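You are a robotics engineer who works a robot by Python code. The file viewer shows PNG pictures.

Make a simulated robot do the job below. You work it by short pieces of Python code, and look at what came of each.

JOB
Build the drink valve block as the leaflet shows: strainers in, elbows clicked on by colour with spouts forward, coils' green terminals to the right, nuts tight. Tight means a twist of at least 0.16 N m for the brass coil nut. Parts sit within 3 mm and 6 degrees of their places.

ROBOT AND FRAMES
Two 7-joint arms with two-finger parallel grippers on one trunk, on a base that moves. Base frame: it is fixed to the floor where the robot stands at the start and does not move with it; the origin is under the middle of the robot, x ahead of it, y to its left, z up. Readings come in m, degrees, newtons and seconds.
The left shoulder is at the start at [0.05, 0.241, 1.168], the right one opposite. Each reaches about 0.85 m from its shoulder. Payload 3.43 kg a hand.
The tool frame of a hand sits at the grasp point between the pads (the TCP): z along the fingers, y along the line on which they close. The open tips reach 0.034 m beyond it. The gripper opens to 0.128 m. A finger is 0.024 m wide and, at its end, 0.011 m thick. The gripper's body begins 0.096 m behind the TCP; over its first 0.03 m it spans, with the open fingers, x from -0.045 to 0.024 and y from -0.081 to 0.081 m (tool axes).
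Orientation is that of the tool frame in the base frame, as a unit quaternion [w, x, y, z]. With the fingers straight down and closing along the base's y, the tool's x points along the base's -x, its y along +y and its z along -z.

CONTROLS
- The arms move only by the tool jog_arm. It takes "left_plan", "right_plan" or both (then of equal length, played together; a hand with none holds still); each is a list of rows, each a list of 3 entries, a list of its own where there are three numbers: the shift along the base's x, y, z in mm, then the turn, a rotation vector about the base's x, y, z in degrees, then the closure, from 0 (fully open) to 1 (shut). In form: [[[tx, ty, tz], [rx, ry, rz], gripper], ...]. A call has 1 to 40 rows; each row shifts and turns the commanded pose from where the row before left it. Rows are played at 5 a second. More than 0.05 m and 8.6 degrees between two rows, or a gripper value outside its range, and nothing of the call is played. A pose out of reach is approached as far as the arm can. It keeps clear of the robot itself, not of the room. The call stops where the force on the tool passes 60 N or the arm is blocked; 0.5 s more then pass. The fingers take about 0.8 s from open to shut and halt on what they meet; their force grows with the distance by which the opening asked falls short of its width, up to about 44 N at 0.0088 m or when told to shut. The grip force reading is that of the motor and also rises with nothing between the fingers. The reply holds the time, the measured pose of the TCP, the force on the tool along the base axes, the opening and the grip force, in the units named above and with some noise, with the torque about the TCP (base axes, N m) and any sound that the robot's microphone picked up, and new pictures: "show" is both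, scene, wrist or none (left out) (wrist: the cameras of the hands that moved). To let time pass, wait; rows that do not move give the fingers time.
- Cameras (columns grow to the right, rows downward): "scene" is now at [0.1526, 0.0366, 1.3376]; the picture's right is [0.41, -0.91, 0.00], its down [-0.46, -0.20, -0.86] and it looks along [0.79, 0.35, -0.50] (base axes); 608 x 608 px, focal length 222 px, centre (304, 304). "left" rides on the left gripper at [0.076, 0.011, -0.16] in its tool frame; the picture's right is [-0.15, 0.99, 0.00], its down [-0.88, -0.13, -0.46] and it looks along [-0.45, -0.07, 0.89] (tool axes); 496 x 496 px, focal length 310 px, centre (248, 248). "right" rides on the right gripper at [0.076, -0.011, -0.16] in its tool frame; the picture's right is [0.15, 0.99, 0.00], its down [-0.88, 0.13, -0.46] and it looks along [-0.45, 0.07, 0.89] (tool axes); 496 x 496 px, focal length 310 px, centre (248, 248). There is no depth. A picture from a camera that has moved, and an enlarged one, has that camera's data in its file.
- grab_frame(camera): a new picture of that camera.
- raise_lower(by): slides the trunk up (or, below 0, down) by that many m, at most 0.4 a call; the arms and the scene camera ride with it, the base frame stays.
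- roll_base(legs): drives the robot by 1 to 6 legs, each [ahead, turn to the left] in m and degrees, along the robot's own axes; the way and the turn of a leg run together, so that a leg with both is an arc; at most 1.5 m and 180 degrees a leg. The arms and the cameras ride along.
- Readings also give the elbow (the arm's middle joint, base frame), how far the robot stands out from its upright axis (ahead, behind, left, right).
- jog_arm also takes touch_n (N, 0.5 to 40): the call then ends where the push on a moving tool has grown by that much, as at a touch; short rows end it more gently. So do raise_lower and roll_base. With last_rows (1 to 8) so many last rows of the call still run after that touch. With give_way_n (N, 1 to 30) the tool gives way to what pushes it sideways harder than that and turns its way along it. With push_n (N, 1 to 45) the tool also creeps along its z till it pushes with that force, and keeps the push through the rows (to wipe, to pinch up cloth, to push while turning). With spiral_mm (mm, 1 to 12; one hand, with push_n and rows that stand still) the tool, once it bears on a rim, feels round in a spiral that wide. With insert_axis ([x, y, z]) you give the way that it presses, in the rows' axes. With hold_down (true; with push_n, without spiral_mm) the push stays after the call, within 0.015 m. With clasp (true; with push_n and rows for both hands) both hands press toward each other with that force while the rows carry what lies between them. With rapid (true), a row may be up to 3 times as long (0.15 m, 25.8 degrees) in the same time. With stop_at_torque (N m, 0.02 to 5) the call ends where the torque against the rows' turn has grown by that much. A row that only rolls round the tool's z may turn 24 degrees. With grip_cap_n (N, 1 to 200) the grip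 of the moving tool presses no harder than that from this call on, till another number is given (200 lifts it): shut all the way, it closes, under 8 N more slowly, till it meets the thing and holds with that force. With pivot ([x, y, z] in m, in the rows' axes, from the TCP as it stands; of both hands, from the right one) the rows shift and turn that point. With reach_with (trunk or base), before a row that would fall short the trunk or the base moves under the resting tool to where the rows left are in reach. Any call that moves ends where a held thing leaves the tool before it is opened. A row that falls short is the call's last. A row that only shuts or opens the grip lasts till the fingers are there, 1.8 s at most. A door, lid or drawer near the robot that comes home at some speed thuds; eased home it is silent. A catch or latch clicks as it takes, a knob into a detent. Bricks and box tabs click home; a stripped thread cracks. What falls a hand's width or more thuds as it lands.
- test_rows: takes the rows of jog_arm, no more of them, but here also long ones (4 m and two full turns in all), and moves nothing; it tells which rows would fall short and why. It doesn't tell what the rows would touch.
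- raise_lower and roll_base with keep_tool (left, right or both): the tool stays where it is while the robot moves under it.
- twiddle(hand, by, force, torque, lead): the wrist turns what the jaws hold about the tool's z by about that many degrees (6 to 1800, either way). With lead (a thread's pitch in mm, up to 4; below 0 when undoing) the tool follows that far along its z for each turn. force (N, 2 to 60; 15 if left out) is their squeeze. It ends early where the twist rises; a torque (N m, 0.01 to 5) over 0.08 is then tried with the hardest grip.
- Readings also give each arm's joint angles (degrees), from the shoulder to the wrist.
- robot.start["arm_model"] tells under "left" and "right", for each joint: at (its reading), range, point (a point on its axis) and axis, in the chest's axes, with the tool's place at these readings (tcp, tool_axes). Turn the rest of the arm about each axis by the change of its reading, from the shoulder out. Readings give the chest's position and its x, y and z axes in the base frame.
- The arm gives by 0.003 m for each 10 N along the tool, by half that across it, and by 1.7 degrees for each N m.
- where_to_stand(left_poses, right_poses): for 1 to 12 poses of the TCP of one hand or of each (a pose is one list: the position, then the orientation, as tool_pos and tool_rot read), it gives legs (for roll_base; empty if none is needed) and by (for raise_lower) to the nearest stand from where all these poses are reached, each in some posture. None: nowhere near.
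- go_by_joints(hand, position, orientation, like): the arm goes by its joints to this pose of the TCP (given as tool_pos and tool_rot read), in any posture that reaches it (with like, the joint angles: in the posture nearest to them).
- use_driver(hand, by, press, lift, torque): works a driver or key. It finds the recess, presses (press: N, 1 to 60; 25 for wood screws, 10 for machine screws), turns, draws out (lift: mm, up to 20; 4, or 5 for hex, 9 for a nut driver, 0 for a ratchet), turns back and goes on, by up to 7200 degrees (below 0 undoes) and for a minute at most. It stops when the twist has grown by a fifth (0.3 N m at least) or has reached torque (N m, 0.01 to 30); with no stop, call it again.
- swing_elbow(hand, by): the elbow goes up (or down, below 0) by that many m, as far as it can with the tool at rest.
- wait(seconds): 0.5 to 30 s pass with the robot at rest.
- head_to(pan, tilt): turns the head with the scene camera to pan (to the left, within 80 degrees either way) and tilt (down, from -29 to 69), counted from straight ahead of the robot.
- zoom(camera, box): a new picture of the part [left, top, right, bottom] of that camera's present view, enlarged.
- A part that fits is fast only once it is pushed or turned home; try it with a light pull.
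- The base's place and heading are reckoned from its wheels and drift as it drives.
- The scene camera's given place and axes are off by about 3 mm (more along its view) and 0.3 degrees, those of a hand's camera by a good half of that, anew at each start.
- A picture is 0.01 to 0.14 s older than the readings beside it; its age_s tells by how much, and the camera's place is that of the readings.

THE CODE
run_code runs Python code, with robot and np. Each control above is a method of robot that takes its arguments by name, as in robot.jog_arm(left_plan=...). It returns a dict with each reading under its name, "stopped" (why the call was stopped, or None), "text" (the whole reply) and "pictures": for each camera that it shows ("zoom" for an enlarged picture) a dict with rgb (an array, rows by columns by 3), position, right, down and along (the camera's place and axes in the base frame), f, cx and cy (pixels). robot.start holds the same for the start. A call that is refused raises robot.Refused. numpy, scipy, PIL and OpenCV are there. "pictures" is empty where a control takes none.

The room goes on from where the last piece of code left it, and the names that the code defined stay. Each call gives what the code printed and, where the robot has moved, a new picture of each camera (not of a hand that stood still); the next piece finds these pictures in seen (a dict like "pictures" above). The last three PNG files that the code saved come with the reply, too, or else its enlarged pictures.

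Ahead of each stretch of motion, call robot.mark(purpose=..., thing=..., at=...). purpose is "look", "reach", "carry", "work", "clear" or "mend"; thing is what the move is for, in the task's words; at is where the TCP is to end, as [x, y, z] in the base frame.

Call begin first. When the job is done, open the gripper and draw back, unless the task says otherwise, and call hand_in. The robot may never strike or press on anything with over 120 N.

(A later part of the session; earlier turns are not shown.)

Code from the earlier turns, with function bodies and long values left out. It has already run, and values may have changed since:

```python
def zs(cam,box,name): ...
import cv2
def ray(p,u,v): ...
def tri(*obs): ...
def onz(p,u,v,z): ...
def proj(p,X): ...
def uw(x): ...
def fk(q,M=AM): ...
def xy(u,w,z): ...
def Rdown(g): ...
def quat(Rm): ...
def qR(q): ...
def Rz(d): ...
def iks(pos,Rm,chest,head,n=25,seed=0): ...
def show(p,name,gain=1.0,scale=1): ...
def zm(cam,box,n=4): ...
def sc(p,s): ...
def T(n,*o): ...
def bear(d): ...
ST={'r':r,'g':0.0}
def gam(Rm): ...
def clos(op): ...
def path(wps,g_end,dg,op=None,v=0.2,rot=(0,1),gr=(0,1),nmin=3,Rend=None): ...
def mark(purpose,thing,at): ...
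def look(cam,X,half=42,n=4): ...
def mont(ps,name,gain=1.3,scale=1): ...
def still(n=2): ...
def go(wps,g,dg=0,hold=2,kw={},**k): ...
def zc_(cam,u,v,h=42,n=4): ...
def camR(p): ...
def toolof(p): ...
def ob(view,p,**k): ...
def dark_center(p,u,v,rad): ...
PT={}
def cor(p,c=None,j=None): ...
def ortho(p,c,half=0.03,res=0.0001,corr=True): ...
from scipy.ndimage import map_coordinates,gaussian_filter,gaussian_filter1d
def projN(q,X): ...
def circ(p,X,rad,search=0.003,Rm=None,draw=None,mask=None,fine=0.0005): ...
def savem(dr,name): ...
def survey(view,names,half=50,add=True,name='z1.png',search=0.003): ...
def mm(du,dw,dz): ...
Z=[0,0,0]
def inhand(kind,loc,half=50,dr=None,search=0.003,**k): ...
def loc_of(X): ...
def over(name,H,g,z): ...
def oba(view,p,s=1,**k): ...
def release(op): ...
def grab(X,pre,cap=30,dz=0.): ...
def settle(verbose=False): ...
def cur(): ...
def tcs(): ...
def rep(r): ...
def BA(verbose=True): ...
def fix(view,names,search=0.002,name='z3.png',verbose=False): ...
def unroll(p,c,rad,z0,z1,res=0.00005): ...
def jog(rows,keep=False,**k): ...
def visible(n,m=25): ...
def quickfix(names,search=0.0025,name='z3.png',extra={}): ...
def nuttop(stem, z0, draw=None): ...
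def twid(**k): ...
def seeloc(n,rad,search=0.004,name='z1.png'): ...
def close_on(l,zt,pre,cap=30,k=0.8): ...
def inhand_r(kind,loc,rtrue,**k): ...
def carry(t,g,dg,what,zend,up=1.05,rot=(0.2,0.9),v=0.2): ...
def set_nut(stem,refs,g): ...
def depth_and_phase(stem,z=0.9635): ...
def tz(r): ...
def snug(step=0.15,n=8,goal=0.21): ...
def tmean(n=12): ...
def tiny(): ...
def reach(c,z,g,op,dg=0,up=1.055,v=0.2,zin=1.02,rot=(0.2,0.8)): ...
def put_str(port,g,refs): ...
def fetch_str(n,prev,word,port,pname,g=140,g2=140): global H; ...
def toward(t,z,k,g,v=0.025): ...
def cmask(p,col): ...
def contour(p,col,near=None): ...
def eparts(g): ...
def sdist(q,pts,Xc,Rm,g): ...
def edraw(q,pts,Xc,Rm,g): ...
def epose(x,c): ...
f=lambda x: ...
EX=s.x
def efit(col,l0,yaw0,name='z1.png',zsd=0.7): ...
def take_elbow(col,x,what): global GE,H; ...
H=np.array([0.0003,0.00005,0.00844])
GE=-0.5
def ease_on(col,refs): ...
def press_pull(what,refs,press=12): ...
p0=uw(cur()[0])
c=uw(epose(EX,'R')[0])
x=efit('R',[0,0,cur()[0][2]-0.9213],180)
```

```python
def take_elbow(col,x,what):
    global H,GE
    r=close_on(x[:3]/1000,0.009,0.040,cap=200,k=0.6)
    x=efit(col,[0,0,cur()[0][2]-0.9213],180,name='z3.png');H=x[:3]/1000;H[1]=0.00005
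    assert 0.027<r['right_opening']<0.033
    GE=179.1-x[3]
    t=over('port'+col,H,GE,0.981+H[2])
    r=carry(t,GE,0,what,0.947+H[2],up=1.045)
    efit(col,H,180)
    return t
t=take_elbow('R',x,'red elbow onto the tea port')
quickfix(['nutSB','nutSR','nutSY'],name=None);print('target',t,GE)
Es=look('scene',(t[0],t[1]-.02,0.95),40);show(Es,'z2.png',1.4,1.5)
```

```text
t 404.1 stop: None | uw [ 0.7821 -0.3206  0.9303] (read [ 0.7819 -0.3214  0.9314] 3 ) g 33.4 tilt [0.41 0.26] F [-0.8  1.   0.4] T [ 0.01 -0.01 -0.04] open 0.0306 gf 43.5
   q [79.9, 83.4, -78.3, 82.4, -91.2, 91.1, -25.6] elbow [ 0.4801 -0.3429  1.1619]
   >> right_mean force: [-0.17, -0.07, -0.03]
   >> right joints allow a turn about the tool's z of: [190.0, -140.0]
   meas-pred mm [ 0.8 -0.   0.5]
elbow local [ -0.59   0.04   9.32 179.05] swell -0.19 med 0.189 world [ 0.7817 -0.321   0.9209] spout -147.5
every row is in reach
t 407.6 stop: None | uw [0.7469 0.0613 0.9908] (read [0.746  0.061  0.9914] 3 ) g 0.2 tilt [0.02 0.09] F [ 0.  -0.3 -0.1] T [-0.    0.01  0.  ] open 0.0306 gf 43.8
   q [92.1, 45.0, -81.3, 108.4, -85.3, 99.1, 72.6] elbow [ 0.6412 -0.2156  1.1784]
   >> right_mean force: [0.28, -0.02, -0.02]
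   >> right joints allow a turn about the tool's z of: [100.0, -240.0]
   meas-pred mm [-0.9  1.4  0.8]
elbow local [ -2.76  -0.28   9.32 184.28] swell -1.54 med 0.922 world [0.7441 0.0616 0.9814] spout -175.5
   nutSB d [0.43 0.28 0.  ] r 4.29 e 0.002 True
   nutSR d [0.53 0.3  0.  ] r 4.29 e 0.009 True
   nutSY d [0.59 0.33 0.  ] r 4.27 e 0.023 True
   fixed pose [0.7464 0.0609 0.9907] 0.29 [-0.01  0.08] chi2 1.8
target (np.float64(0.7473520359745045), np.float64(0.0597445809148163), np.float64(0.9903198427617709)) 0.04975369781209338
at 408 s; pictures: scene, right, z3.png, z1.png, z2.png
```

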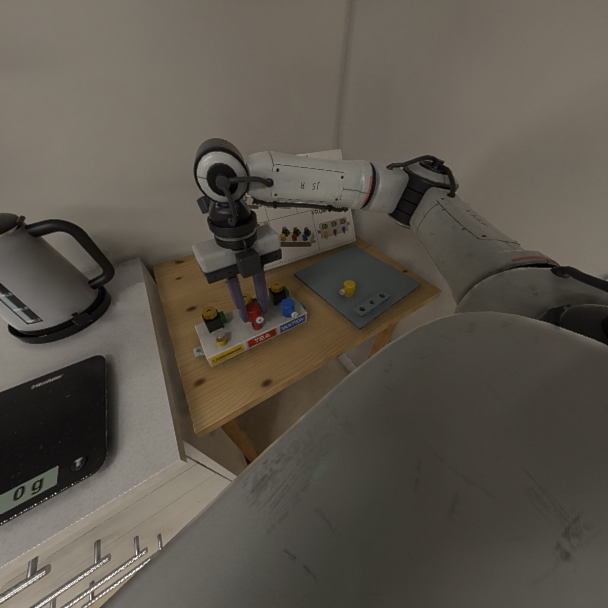

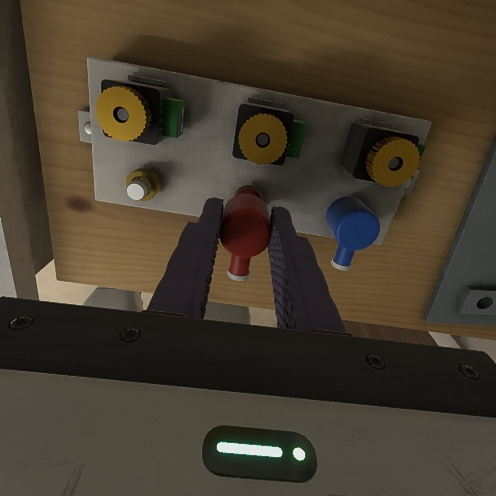

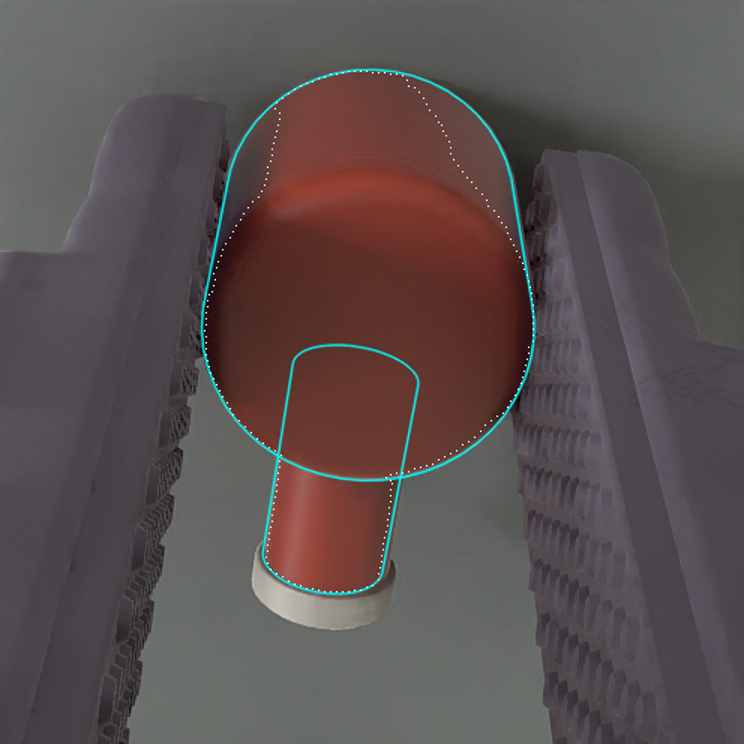

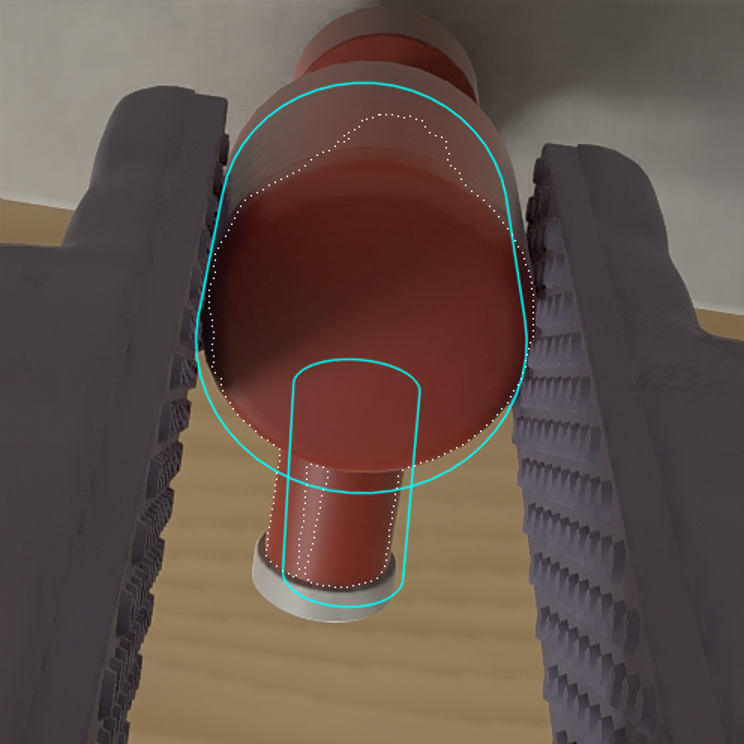

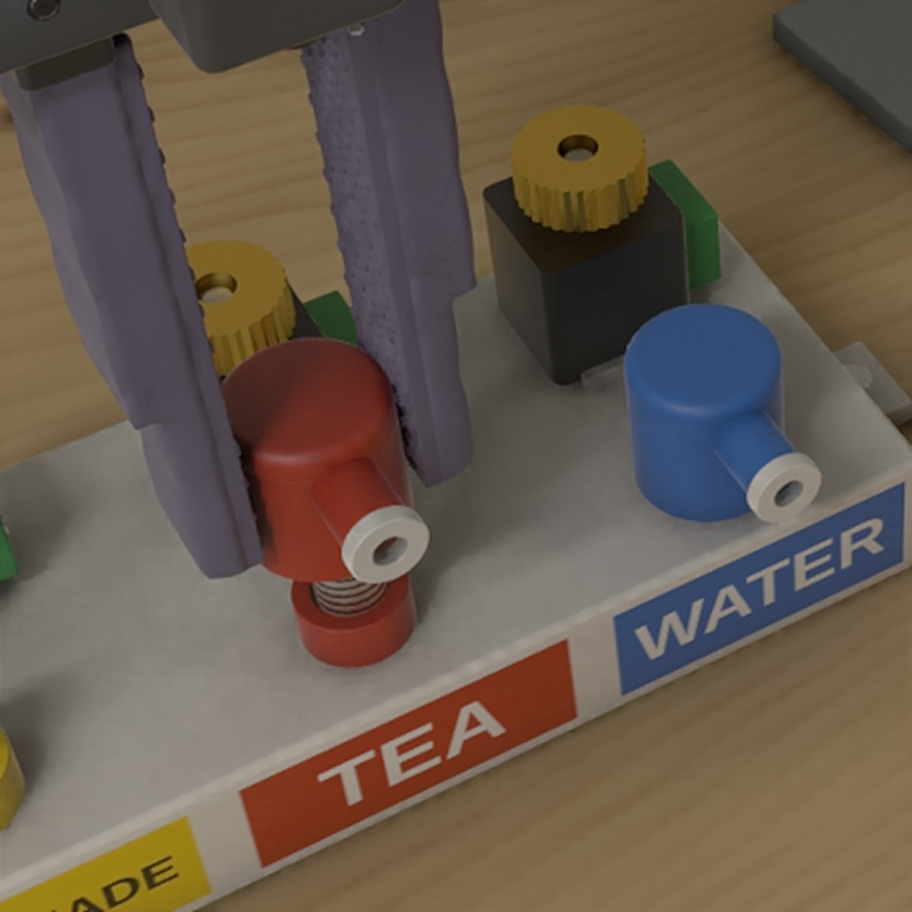

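```python
GE=-0.4;H[0]=-0.0005
r=ease_on('R',['nutSB','nutSR','nutSY'])
```

```text
t 408.9 stop: None | uw [0.7476 0.0602 0.9716] (read [0.7487 0.0591 0.9727] 3 ) g -0.3 tilt [-0.06  0.21] F [ 0.8 -0.3 -0.4] T [-0.04  0.01 -0.03] open 0.0306 gf 44.6
   q [90.0, 45.6, -82.4, 108.8, -87.5, 97.2, 72.5] elbow [ 0.6388 -0.2184  1.1706]
   >> right joints allow a turn about the tool's z of: [100.0, -240.0]
   meas-pred mm [ 1.3 -0.7  1.1]
   nutSB d [-0.56  1.2   0.  ] r 4.31 e 0.011 True
   nutSR d [-0.39  1.29  0.  ] r 4.31 e 0.001 True
   nutSY d [-0.24  1.56  0.  ] r 4.3 e 0.007 True
   fixed pose [0.7479 0.0588 0.9713] -0.17 [-0.04  0.13] chi2 9.3
err at skirt [ 0.0006 -0.0008]
t 410.9 stop: None | uw [0.748  0.0601 0.957 ] (read [0.7467 0.0601 0.9573] 3 ) g -0.3 tilt [0.27 0.1 ] F [0.9 0.2 7.2] T [-0.24  0.07 -0.02] open 0.0306 gf 44.0
   q [88.5, 45.7, -83.2, 109.3, -89.3, 95.7, 72.7] elbow [ 0.6362 -0.2183  1.1633]
   >> right joints allow a turn about the tool's z of: [100.0, -240.0]
   >> heard: snap
   meas-pred mm [-0.1  0.7  2.9]
   nutSB d [0.52 0.34 0.  ] r 4.31 e 0.003 True
   nutSR d [0.74 0.31 0.  ] r 4.3 e 0.004 True
   nutSY d [0.93 0.42 0.  ] r 4.29 e 0.002 True
   fixed pose [0.7473 0.0596 0.957 ] -0.18 [0.23 0.08] chi2 6.6
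skirt z 0.9141559545281143
at 411 s; pictures: scene, right, z2.png
```

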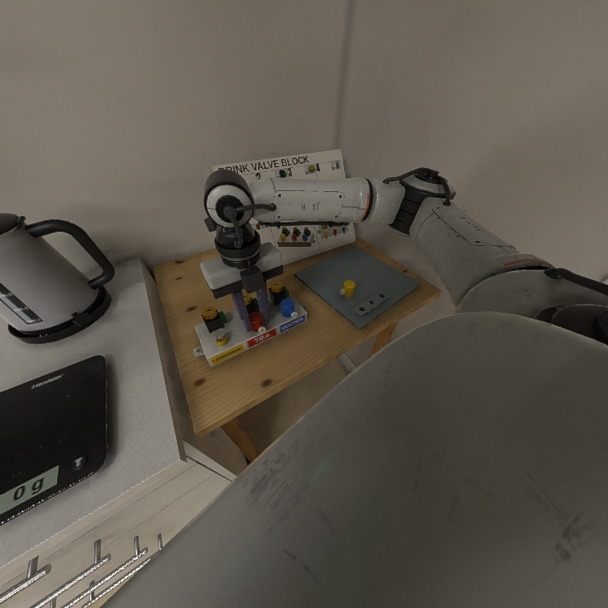

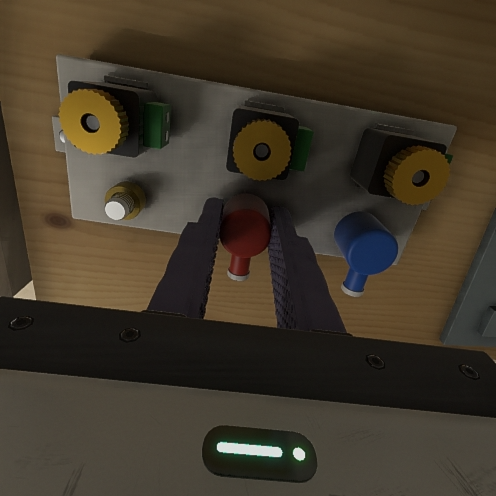

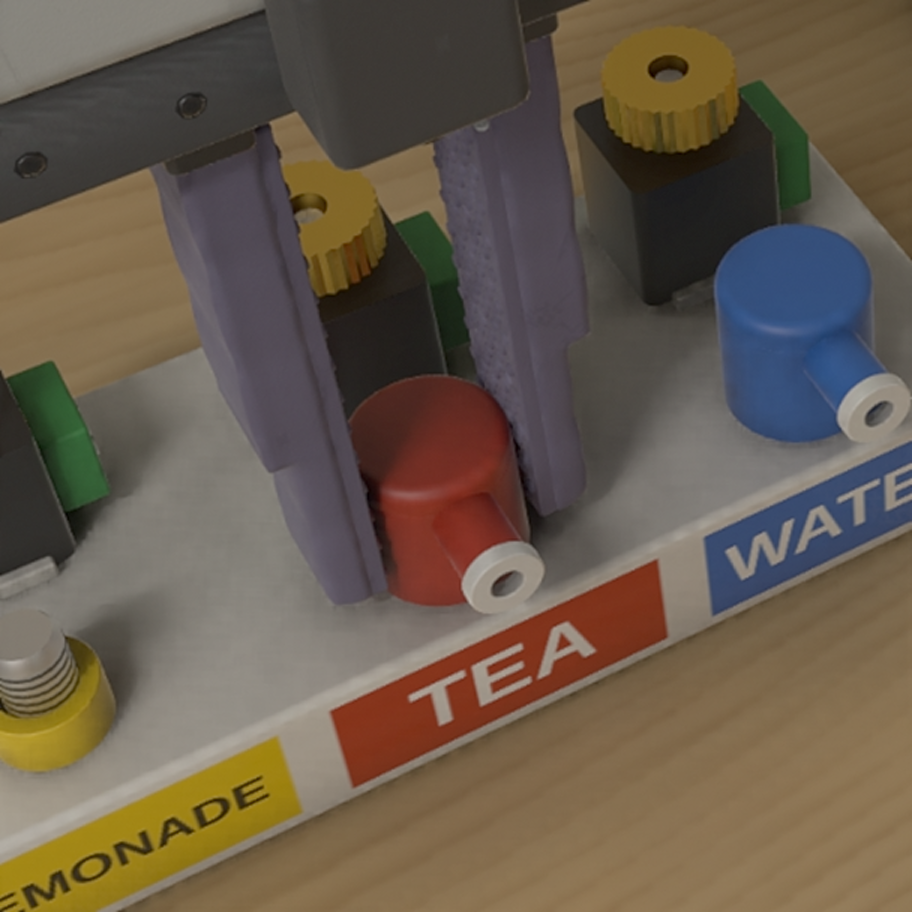

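```python
def press_pull(what,refs,press=10):
    p0=uw(cur()[0]);mark('work',what,p0)
    f0=ST['r']['right_wrist_force'][2];d=max(0.5,(press-f0)*0.48)
    r=jog([[mm(0,0,-d/2),Z,1.0]]*2+still(2),keep=True);f1=r['right_mean force'][2]
    quickfix(refs,name=None);z1_=cur()[0][2]
    if f1<7: print('not bearing yet');return False
    d=(f1+4)*0.49
    r=jog([[mm(0,0,d/3),Z,1.0]]*3+still(2),keep=True);f2=r['right_mean force'][2]
    quickfix(refs,name=None);rise=(cur()[0][2]-z1_)*1000;print('press',f1,'pull',f2,'rise mm',round(rise,2),'skirt',cur()[0][2]-H[2]-0.0335)
    return f2<-2.5 and rise<0.6
ok=press_pull('red elbow',['nutSB','nutSR','nutSY'])
if ok:
    p0=uw(cur()[0])
    mark('clear','red elbow',(p0[0],p0[1],1.02))
    ST['pose']=(cur()[0]+np.array([0,0,0.0015]),cur()[1])
    jog(release(0.048))
    c=uw(epose(EX,'Y')[0])
    mark('reach','yellow elbow',(c[0],c[1],0.930))
    r=reach(c,0.932,-76.6,0.048,dg=-76,zin=1.03,up=1.05,v=0.18)
    x=efit('Y',[0,0,cur()[0][2]-0.9213],180)
```

```text
t 411.8 stop: None | uw [0.7481 0.0602 0.957 ] (read [0.7468 0.06   0.9573] 3 ) g -0.3 tilt [0.21 0.07] F [-0.6 -0.9  8.2] T [-0.09  0.05  0.01] open 0.0306 gf 44.0
   q [88.5, 45.7, -83.2, 109.2, -89.3, 95.7, 72.7] elbow [ 0.6362 -0.2183  1.1633]
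   >> right_mean force: [-0.61, -0.88, 8.49]
   >> right joints allow a turn about the tool's z of: [100.0, -240.0]
   meas-pred mm [0.2 0.5 1.5]
   nutSB d [0.55 0.4  0.  ] r 4.31 e 0.004 True
   nutSR d [0.79 0.4  0.  ] r 4.3 e 0.013 True
   nutSY d [0.99 0.47 0.  ] r 4.29 e 0.024 True
   fixed pose [0.7473 0.0596 0.957 ] -0.18 [0.17 0.05] chi2 7.1
t 412.9 stop: None | uw [0.7481 0.0602 0.957 ] (read [0.7468 0.0602 0.9573] 3 ) g -0.3 tilt [0.19 0.03] F [ 2.3 -0.9 -5.9] T [-0.06 -0.15  0.03] open 0.0306 gf 43.8
   q [88.6, 45.7, -83.1, 109.4, -89.2, 95.8, 72.9] elbow [ 0.6362 -0.2183  1.1633]
   >> right_mean force: [1.91, 0.26, -4.1]
   >> right joints allow a turn about the tool's z of: [100.0, -240.0]
   meas-pred mm [ 0.1  0.5 -5.9]
   nutSB d [0.55 0.37 0.  ] r 4.31 e 0.014 True
   nutSR d [0.78 0.37 0.  ] r 4.3 e 0.007 True
   nutSY d [0.98 0.46 0.  ] r 4.29 e 0.021 True
   fixed pose [0.7473 0.0596 0.957 ] -0.19 [0.15 0.02] chi2 6.9
press 8.49 pull -4.1 rise mm 0.01 skirt 0.9141680325412492
t 414.1 stop: None | uw [0.7481 0.0603 0.9572] (read [0.7468 0.0602 0.9575] 3 ) g -0.3 tilt [0.22 0.04] F [-0.3  0.7  0.2] T [-0.02  0.01 -0.02] open 0.0478 gf 0.1
   q [88.5, 45.6, -83.1, 109.4, -89.3, 95.8, 72.8] elbow [ 0.6362 -0.2183  1.1633]
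   >> right_mean force: [0.1, -0.15, -0.04]
   >> right joints allow a turn about the tool's z of: [100.0, -240.0]
   meas-pred mm [ 0.1  0.6 -1.1]
every row is in reach
t 418.0 stop: None | uw [ 0.7402 -0.2091  0.9324] (read [ 0.7395 -0.2075  0.9322] 3 ) g -76.8 tilt [0.07 0.04] F [ 0.5 -0.1  0.5] T [ 0.02 -0.02  0.01] open 0.0478 gf 0.1
   q [87.7, 85.0, -87.2, 106.9, -89.9, 90.5, 107.5] elbow [ 0.4735 -0.3458  1.1657]
   >> right_mean force: [0.24, 0.0, -0.45]
   >> right joints allow a turn about the tool's z of: [60.0, -280.0]
   meas-pred mm [-1.2  1.3  0.3]
elbow local [  1.41  -0.68  10.88 180.22] swell -0.15 med 0.289 world [ 0.7412 -0.2103  0.9215] spout 103.4
at 418 s; pictures: scene, right, z1.png
```

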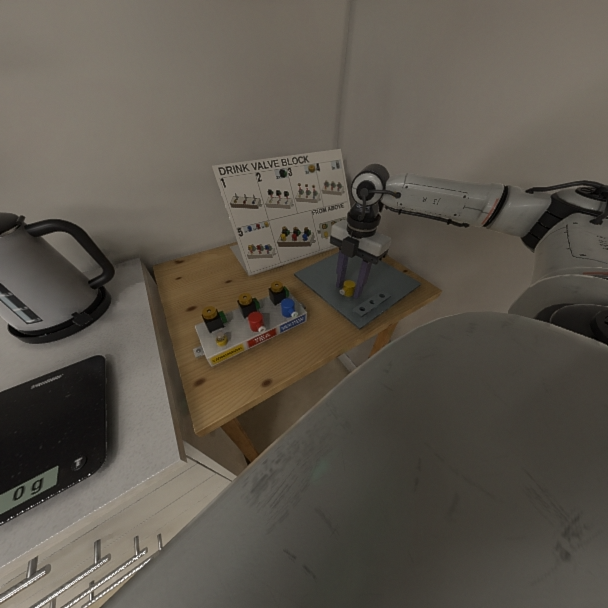

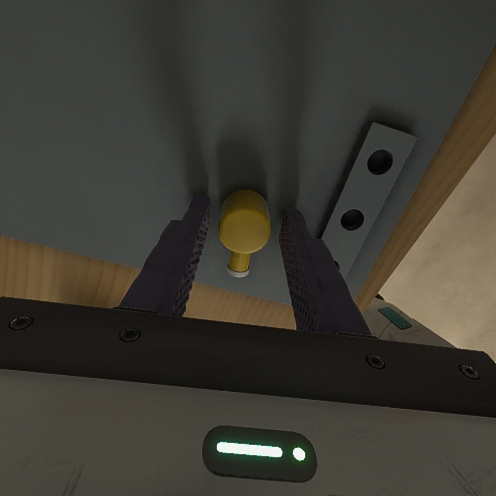

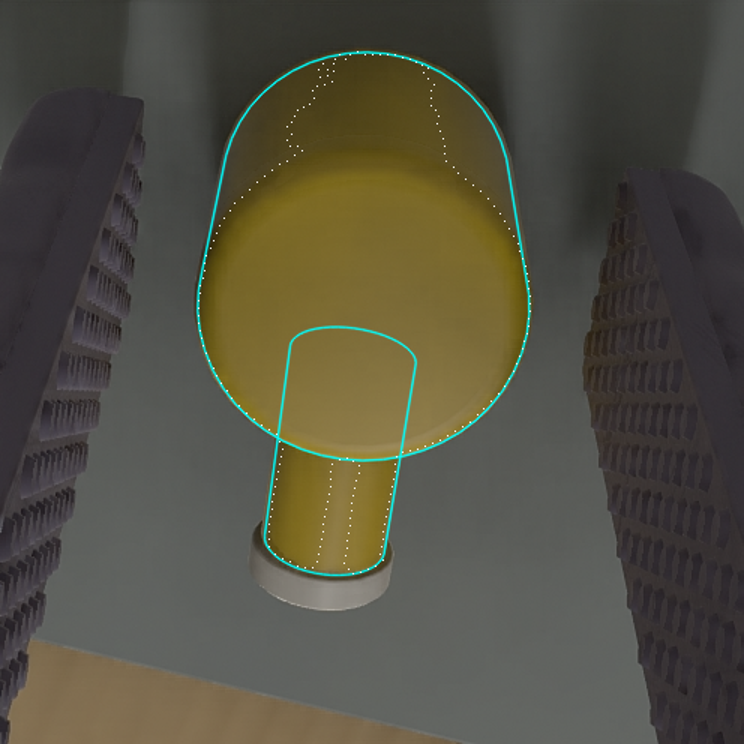

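```python
def cmask(p,col):
    a=gaussian_filter(p['rgb'].astype(float),(0.7,0.7,0));R_,G_,B_=a[...,0],a[...,1],a[...,2];s=a.sum(-1)+15
    if col=='B': m=(B_-R_)/s>0.12
    elif col=='R': m=(R_-G_)/s>0.16
    else: m=(G_-B_)/s>YT
    return cv2.morphologyEx(m.astype(np.uint8),cv2.MORPH_CLOSE,np.ones((3,3),np.uint8))
YT=0.11
r=close_on(x[:3]/1000,0.009,0.040,cap=200,k=0.6)
x=efit('Y',[0,0,cur()[0][2]-0.9213],180,name='z3.png');H=x[:3]/1000;H[1]=0.00005
assert 0.027<r['right_opening']<0.033 and abs(x[3]-180)<3 and abs(x[0])<2
GE=179.1-x[3]
t=over('portY',H,GE,0.981+H[2])
r=carry(t,GE,76,'yellow elbow onto the lemonade port',0.947+H[2],up=1.05)
quickfix(['nutSB','nutSR','nutSY'],name=None);print('target',t,GE)
Es=look('scene',(t[0],t[1]-.02,0.95),45);show(Es,'z2.png',1.4,1.5)
```

```text
t 419.1 stop: None | uw [ 0.7421 -0.2089  0.9302] (read [ 0.7426 -0.2103  0.9304] 3 ) g -76.8 tilt [0.06 0.17] F [ 0.2  0.7 -0.5] T [ 0.02  0.01 -0.01] open 0.0309 gf 44.0
   q [87.6, 84.9, -87.2, 106.4, -90.0, 90.4, 107.2] elbow [ 0.4739 -0.3457  1.1615]
   >> right_mean force: [-0.29, -0.3, 0.3]
   >> right joints allow a turn about the tool's z of: [60.0, -280.0]
   meas-pred mm [ 1.4 -0.  -0. ]
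elbow local [  0.25  -0.02   8.99 180.31] swell 0.18 med 0.117 world [ 0.7422 -0.2091  0.9212] spout 103.5
every row is in reach
t 422.6 stop: None | uw [0.7463 0.1402 0.9907] (read [0.7469 0.1394 0.9929] 3 ) g -1.4 tilt [-0.13 -0.37] F [-0.3 -0.   0.3] T [-0.    0.03  0.01] open 0.0309 gf 44.2
   q [94.1, 30.9, -83.9, 100.7, -85.0, 97.8, 80.6] elbow [ 0.671  -0.1488  1.1894]
   >> right_mean force: [0.27, 0.14, -0.41]
   >> right joints allow a turn about the tool's z of: [90.0, -250.0]
   meas-pred mm [-1.2 -0.   1.8]
   nutSR d [-0.25  0.58  0.  ] r 4.28 e 0.02 True
   nutSY d [-0.09  0.31  0.  ] r 4.28 e 0.0 True
   fixed pose [0.7465 0.1399 0.9912] -1.35 [-0.12 -0.39] chi2 2.7
target (np.float64(0.7477971215980989), np.float64(0.13982650455560766), np.float64(0.9899947708360439)) -1.211495184652847
at 423 s; pictures: scene, right, z3.png, z2.png
```

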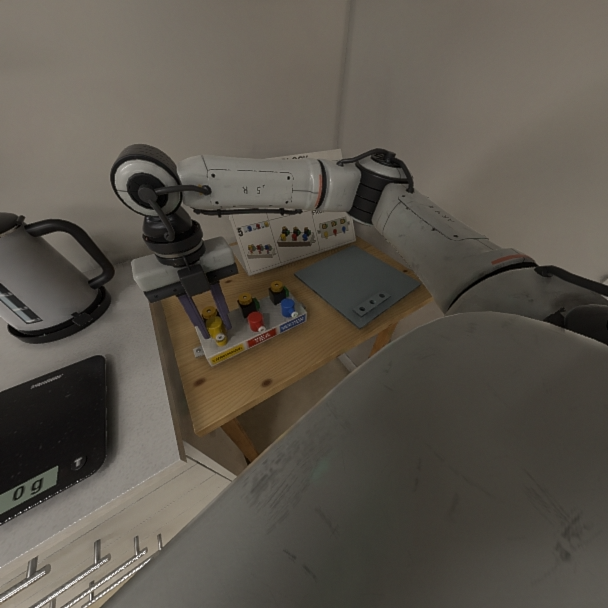

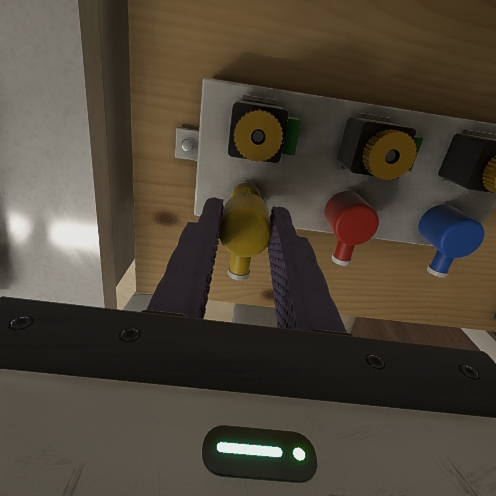

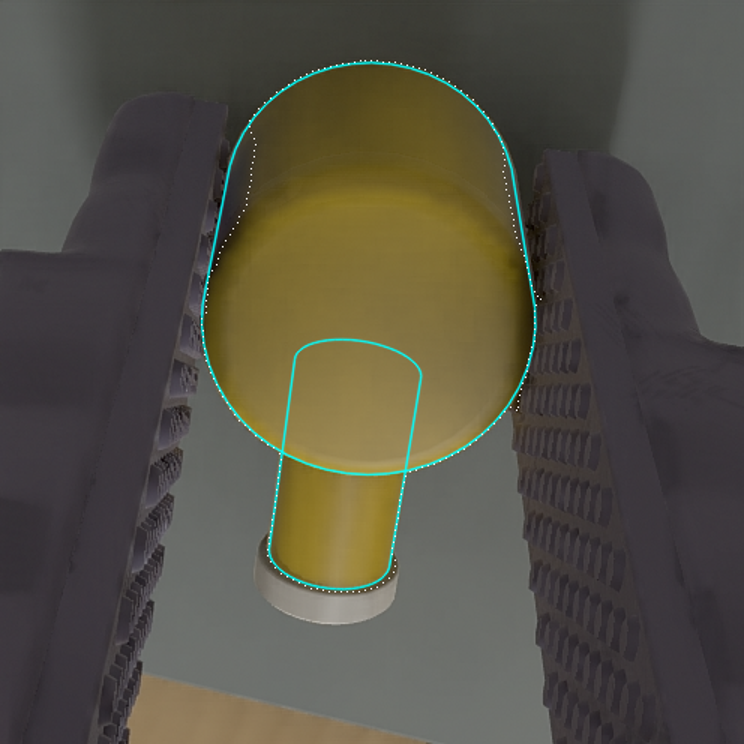

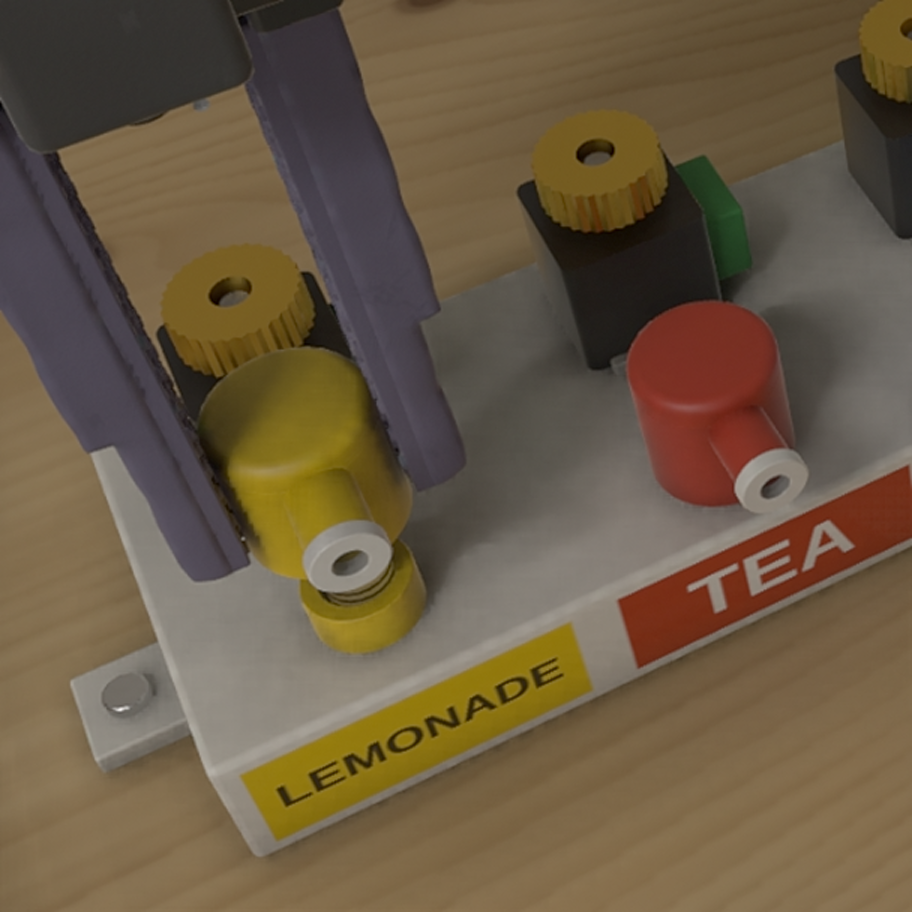

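```python
r=ease_on('Y',['nutSR','nutSY'])
if 'snap' in r['text']:
    ok=press_pull('yellow elbow',['nutSR','nutSY']);print(ok)
```

```text
t 424.0 stop: None | uw [0.7473 0.1398 0.9694] (read [0.748  0.1396 0.97  ] 3 ) g -1.3 tilt [0.16 0.13] F [-0.2 -0.1  0.1] T [ 0.01 -0.01  0.02] open 0.0309 gf 44.4
   q [91.9, 31.6, -85.0, 101.7, -87.3, 95.4, 80.6] elbow [ 0.6695 -0.1508  1.1781]
   >> right joints allow a turn about the tool's z of: [90.0, -250.0]
   meas-pred mm [ 0.5 -0.2 -1. ]
   nutSR d [0.24 0.89 0.  ] r 4.28 e 0.019 True
   nutSY d [0.25 0.53 0.  ] r 4.28 e 0.001 True
   fixed pose [0.7471 0.1393 0.97  ] -1.26 [0.15 0.09] chi2 2.6
err at skirt [-0.0006 -0.0005]
t 426.5 stop: stopped in row 9 (right hand): the force on the tool changed by as much as was asked; the commanded pose now lies on the row's line, as far along as the tool got | uw [0.747  0.1394 0.9582] (read [0.7476 0.1402 0.9585] 3 ) g -1.3 tilt [0.01 0.03] F [0.1 0.1 0.6] T [-0.02  0.04 -0.02] open 0.0309 gf 43.6
   q [90.6, 31.6, -85.8, 101.6, -88.6, 94.3, 80.4] elbow [ 0.6713 -0.1486  1.1688]
   >> right joints allow a turn about the tool's z of: [90.0, -250.0]
   >> heard: snap
   >> stopped in row 9 (right hand): the force on the tool changed by as much as was asked; the commanded pose now lies on the row's line, as far along as the tool got
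   nutSR d [-1.36 -1.08  0.  ] r 4.35 e 0.021 True
   nutSY d [-1.35 -0.35  0.  ] r 4.34 e 0.001 True
   fixed pose [0.7482 0.1397 0.957 ] -1.29 [0.08 0.08] chi2 10.8
skirt z 0.91446732694321
t 427.4 stop: None | uw [0.747  0.1394 0.9583] (read [0.7476 0.1402 0.9585] 3 ) g -1.3 tilt [0.03 0.03] F [-0.4 -1.4  8.8] T [-0.06  0.16 -0.01] open 0.0309 gf 44.2
   q [90.5, 31.5, -85.7, 101.5, -88.7, 94.3, 80.3] elbow [ 0.6696 -0.1508  1.1699]
   >> right_mean force: [0.84, -0.82, 8.1]
   >> right joints allow a turn about the tool's z of: [90.0, -250.0]
   meas-pred mm [-0.9  0.1  5.9]
   nutSR d [-1.4 -1.1  0. ] r 4.35 e 0.022 True
   nutSY d [-1.39 -0.32  0.  ] r 4.34 e 0.001 True
   fixed pose [0.7482 0.1397 0.957 ] -1.28 [0.09 0.07] chi2 11.8
t 428.5 stop: None | uw [0.747  0.1394 0.9582] (read [0.7477 0.1402 0.9585] 3 ) g -1.3 tilt [0.01 0.04] F [ 0.4  0.7 -2.5] T [ 0.02  0.01 -0.03] open 0.0309 gf 44.2
   q [90.6, 31.6, -85.7, 101.7, -88.6, 94.4, 80.4] elbow [ 0.6738 -0.1497  1.1712]
   >> right_mean force: [0.23, 0.36, -1.89]
   >> right joints allow a turn about the tool's z of: [90.0, -250.0]
   meas-pred mm [-0.8  0.  -4.6]
   nutSR d [-1.37 -1.07  0.  ] r 4.35 e 0.017 True
   nutSY d [-1.37 -0.35  0.  ] r 4.34 e 0.003 True
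   fixed pose [0.7482 0.1397 0.957 ] -1.28 [0.07 0.08] chi2 10.9
press 8.1 pull -1.89 rise mm 0.0 skirt 0.9144771270956878
False
at 429 s; pictures: scene, right, z2.png
```

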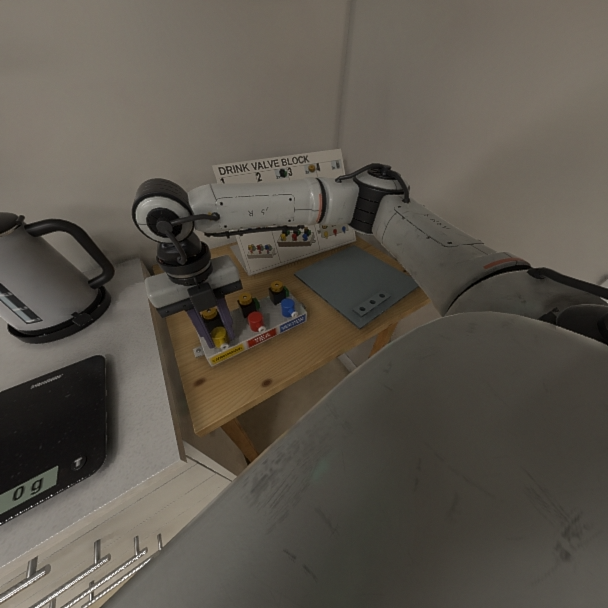

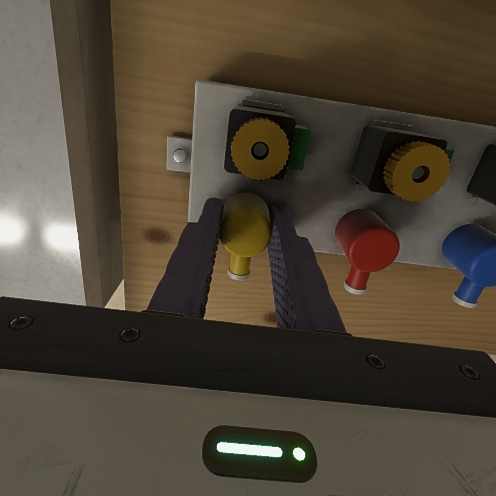

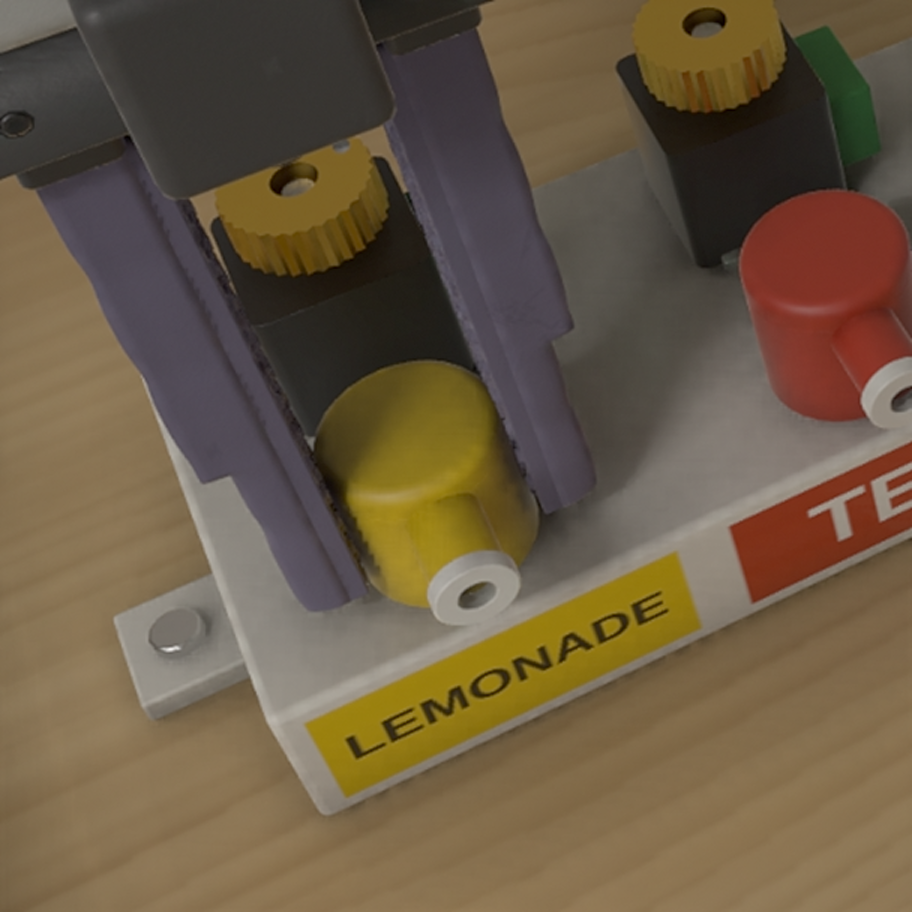

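```python
r=jog([[mm(0,0,1.2),Z,1.0]]+still(2),keep=True)
quickfix(['nutSR','nutSY'],name=None);print('skirt',cur()[0][2]-H[2]-0.0335)
assert r['right_mean force'][2]<-2.5
p0=uw(cur()[0])
mark('clear','yellow elbow',(p0[0],p0[1],1.01))
ST['pose']=(cur()[0]+np.array([0,0,0.0015]),cur()[1])
jog(release(0.046))
c=uw(PT['nutSR']);gp=(c[0],c[1],0.988)
mark('reach','second brass coil nut',(c[0],c[1],0.986))
r=go([(p0[0],p0[1],1.0),(p0[0],p0[1]-.003,1.028),(gp[0],gp[1]+.003,1.028),gp],-1,v=0.12)
l=seeloc('nutSR',0.0043);depth_and_phase('stemR')
```

```text
t 429.2 stop: None | uw [0.747  0.1394 0.9582] (read [0.7477 0.1402 0.9585] 3 ) g -1.3 tilt [0.   0.04] F [-1.   1.  -5.6] T [-0.05  0.03 -0.01] open 0.0309 gf 44.3
   q [90.6, 31.6, -85.7, 101.7, -88.6, 94.4, 80.4] elbow [ 0.6738 -0.1497  1.1712]
   >> right_mean force: [-0.58, 0.4, -5.55]
   >> right joints allow a turn about the tool's z of: [90.0, -250.0]
   meas-pred mm [-0.8  0.1  0.2]
   nutSR d [-1.41 -1.06  0.  ] r 4.35 e 0.017 True
   nutSY d [-1.41 -0.33  0.  ] r 4.34 e 0.002 True
   fixed pose [0.7482 0.1397 0.957 ] -1.28 [0.06 0.08] chi2 11.3
skirt 0.9144711580983285
t 430.4 stop: None | uw [0.747  0.1396 0.9584] (read [0.7477 0.1403 0.9587] 3 ) g -1.3 tilt [0.03 0.04] F [-0.6  0.4 -0.6] T [ 0.02 -0.    0.  ] open 0.0457 gf 0.1
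   q [90.6, 31.5, -85.7, 101.6, -88.7, 94.4, 80.4] elbow [ 0.6723 -0.1501  1.1696]
   >> right_mean force: [-0.22, 0.1, -0.35]
   >> right joints allow a turn about the tool's z of: [90.0, -250.0]
   meas-pred mm [-0.8  0.2  0.1]
t 432.9 stop: None | uw [0.8003 0.0586 0.9878] (read [0.8003 0.0585 0.9903] 3 ) g -0.8 tilt [0.05 0.25] F [ 0.5 -1.   0.7] T [-0.02 -0.02  0.  ] open 0.0457 gf 0.0
   q [92.4, 41.3, -82.6, 95.6, -87.2, 98.6, 64.4] elbow [ 0.6519 -0.1989  1.1789]
   >> right_mean force: [-0.35, 0.02, -0.32]
   >> right joints allow a turn about the tool's z of: [110.0, -230.0]
   meas-pred mm [ 1.5 -0.2  1. ]
local [-1.26 -0.27 25.13] r 4.23 e 0.025 world d [0.6 0.2 0. ]
stem depth mm 3.0 rs 3.06 teeth 32 phase deg 4.32
at 433 s; pictures: scene, right, z1.png
```

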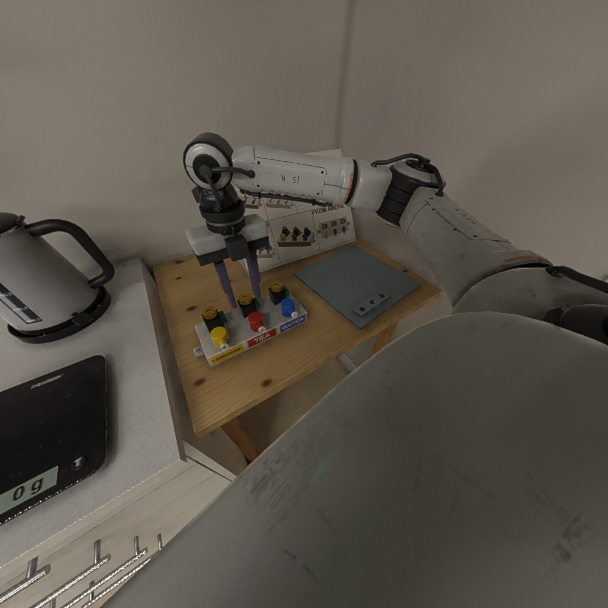

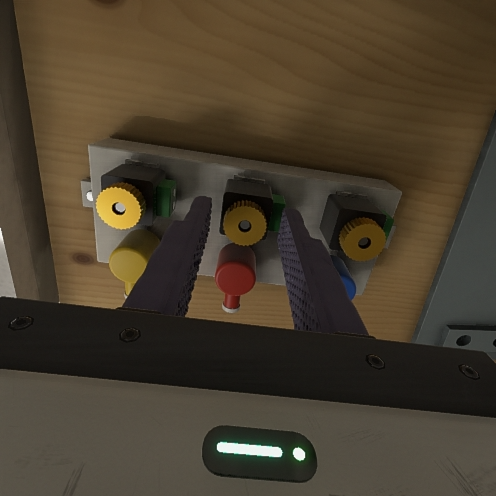

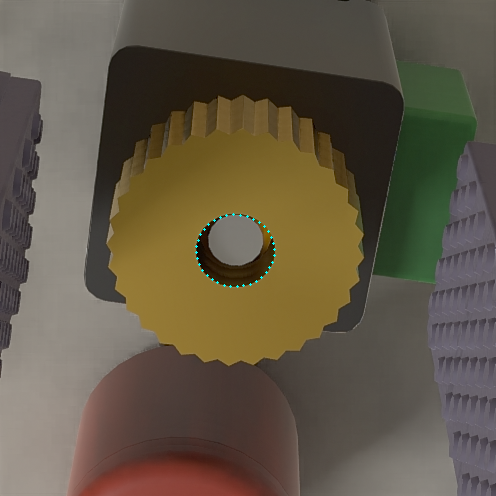

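```python
d=cur()[1]@np.array([0.7*l[0],0.7*l[1],l[2]-0.0225])*1000
r=jog([[(d/2).tolist(),Z,clos(0.04)],[(d/2).tolist(),Z,clos(0.036)],[Z,Z,1.0],[Z,Z,1.0]],grip_cap_n=200)
l=seeloc('nutSR',0.0043);depth_and_phase('stemR')
mark('work','second brass coil nut',(c[0],c[1],0.986))
def snug(step=0.4,n=14,goal=0.27):
    tot=0;hs=[]
    for i in range(n):
        r=robot.jog_arm(right_plan=[[Z,[0,0,-step],1.0]]);tot+=step;hs.append(tz(r))
        print(r['clock'],round(tot,2),r['stopped'],r['right_torque'],r['right_wrist_force'],r['right_grip_force'],r['right_joint angles'][6],round(gam(qR(r['right_tool_rot'])),2),[l for l in r['text'].split('\n') if 'heard' in l])
        if (len(hs)>1 and np.mean(hs[-2:])>goal) or hs[-1]>0.38 or r['stopped'] or 'heard' in r['text']: break
    return r
r=snug();rep(r);depth_and_phase('stemR')
```

```text
t 434.1 stop: None | uw [0.7988 0.0591 0.9854] (read [0.7974 0.0583 0.9865] 3 ) g -0.8 tilt [0.05 0.15] F [-2.1 -0.9  1.5] T [-0.02  0.13 -0.02] open 0.0269 gf 43.4
   q [92.2, 41.4, -82.7, 96.0, -87.4, 98.3, 64.7] elbow [ 0.6498 -0.1989  1.1794]
   >> right_mean force: [-1.29, -1.75, 1.26]
   >> right joints allow a turn about the tool's z of: [100.0, -230.0]
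   meas-pred mm [-0.7 -0.2 -0. ]
local [ 0.45  0.03 22.47] r 4.24 e 0.025 world d [0.8 0.3 0. ]
stem depth mm 2.95 rs 3.06 teeth 32 phase deg 4.45
434.6 0.4 None [0.21, 0.15, 0.15] [-0.3, -0.9, 0.9] 44.1 64.8 -0.92 []
435.0 0.8 None [0.17, 0.08, 0.29] [0.8, 0.2, -0.2] 44.3 64.9 -1.17 []
435.4 1.2 None [-0.03, 0.01, 0.29] [-0.2, -0.6, -1.0] 44.1 65.4 -1.54 []
t 435.4 stop: None | uw [0.7987 0.0575 0.9868] (read [0.7974 0.0583 0.9865] 3 ) g -1.5 tilt [-0.03  0.15] F [-0.5 -0.4 -1. ] T [-0.02  0.03  0.29] open 0.0269 gf 44.1
   q [92.2, 41.4, -82.7, 96.1, -87.4, 98.4, 65.4] elbow [ 0.6498 -0.1989  1.1794]
   >> right joints allow a turn about the tool's z of: [100.0, -230.0]
stem depth mm 2.97 rs 3.08 teeth 32 phase deg 4.0
at 435 s; pictures: scene, right, z1.png
```

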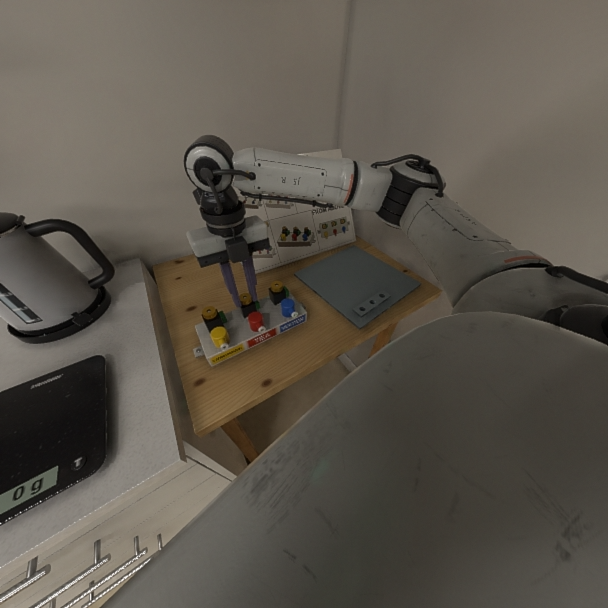

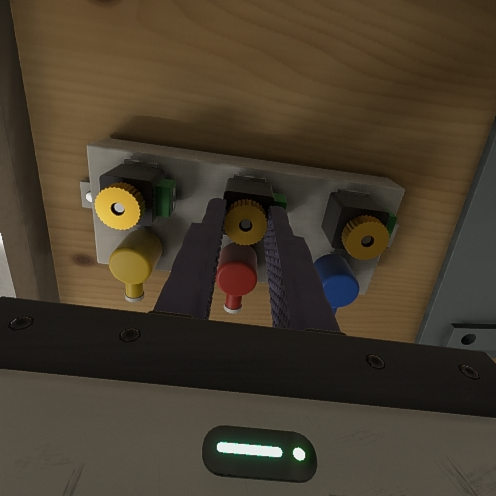

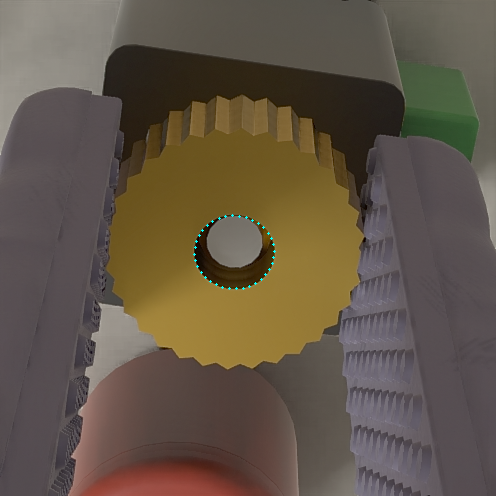

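```python
p0=uw(cur()[0]);end=(0.76,0.04,1.11)
mark('clear','finished drink valve block',end)
jog(release(0.046))
r=go([(p0[0],p0[1],1.06),end],gam(cur()[1]),v=0.15,op=0.128,gr=(0.25,1.0),hold=3)
F1=look('scene',(0.765,0.06,0.935),64);show(F1,'z1.png',1.4,1.6)
F2=look('right',(0.77,0.06,0.94),135);show(F2,'z2.png',1.4,2)
quickfix(['nutSB','nutSR','nutSY'],name=None)
q=cor(F2,j=ST['j']);o=ortho(q,(0.77,0.059,0.9465),0.13,0.0002,corr=False);show({'rgb':o[300:1050]},'z3.png',1.6)
print([nuttop('stem'+k,0.9635) for k in 'YRB'])
```

```text
t 436.1 stop: None | uw [0.7982 0.0587 0.986 ] (read [0.7974 0.0583 0.9865] 3 ) g -2.0 tilt [-0.02  0.19] F [-0.1 -0.3  0.9] T [ 0.02 -0.03  0.  ] open 0.0456 gf 0.0
   q [92.2, 41.4, -82.7, 96.1, -87.4, 98.4, 65.8] elbow [ 0.6498 -0.1989  1.1794]
   >> right_mean force: [-0.17, -0.02, 0.15]
   >> right joints allow a turn about the tool's z of: [100.0, -230.0]
   meas-pred mm [-0.9  1.  -0.6]
t 438.2 stop: None | uw [0.7615 0.0421 1.1086] (read [0.7607 0.04   1.1106] 3 ) g -2.1 tilt [-0.15  0.35] F [-0.3 -0.  -0.4] T [0.01 0.01 0.01] open 0.1276 gf 0.1
   q [113.7, 43.8, -88.8, 97.2, -70.1, 104.9, 67.2] elbow [ 0.6238 -0.2148  1.2625]
   >> right_mean force: [-0.23, -0.14, 0.25]
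   >> right joints allow a turn about the tool's z of: [110.0, -240.0]
   meas-pred mm [ 1.1  1.  -0.4]
   nutSB d [0.05 1.53 0.  ] r 4.26 e 0.004 True
   nutSR d [0.23 1.24 0.  ] r 4.24 e 0.001 True
   nutSY d [0.38 1.09 0.  ] r 4.22 e 0.023 True
   fixed pose [0.7614 0.0409 1.1092] -2.01 [-0.16  0.28] chi2 7.5
[(np.float64(0.9636), array([0. , 0.2]), np.float64(4.22)), (np.float64(0.9633), array([0.1, 0.3]), np.float64(4.24)), (np.float64(0.9633), array([0.1, 0.2]), np.float64(4.14))]
at 438 s; pictures: scene, right, z1.png, z2.png, z3.png
```

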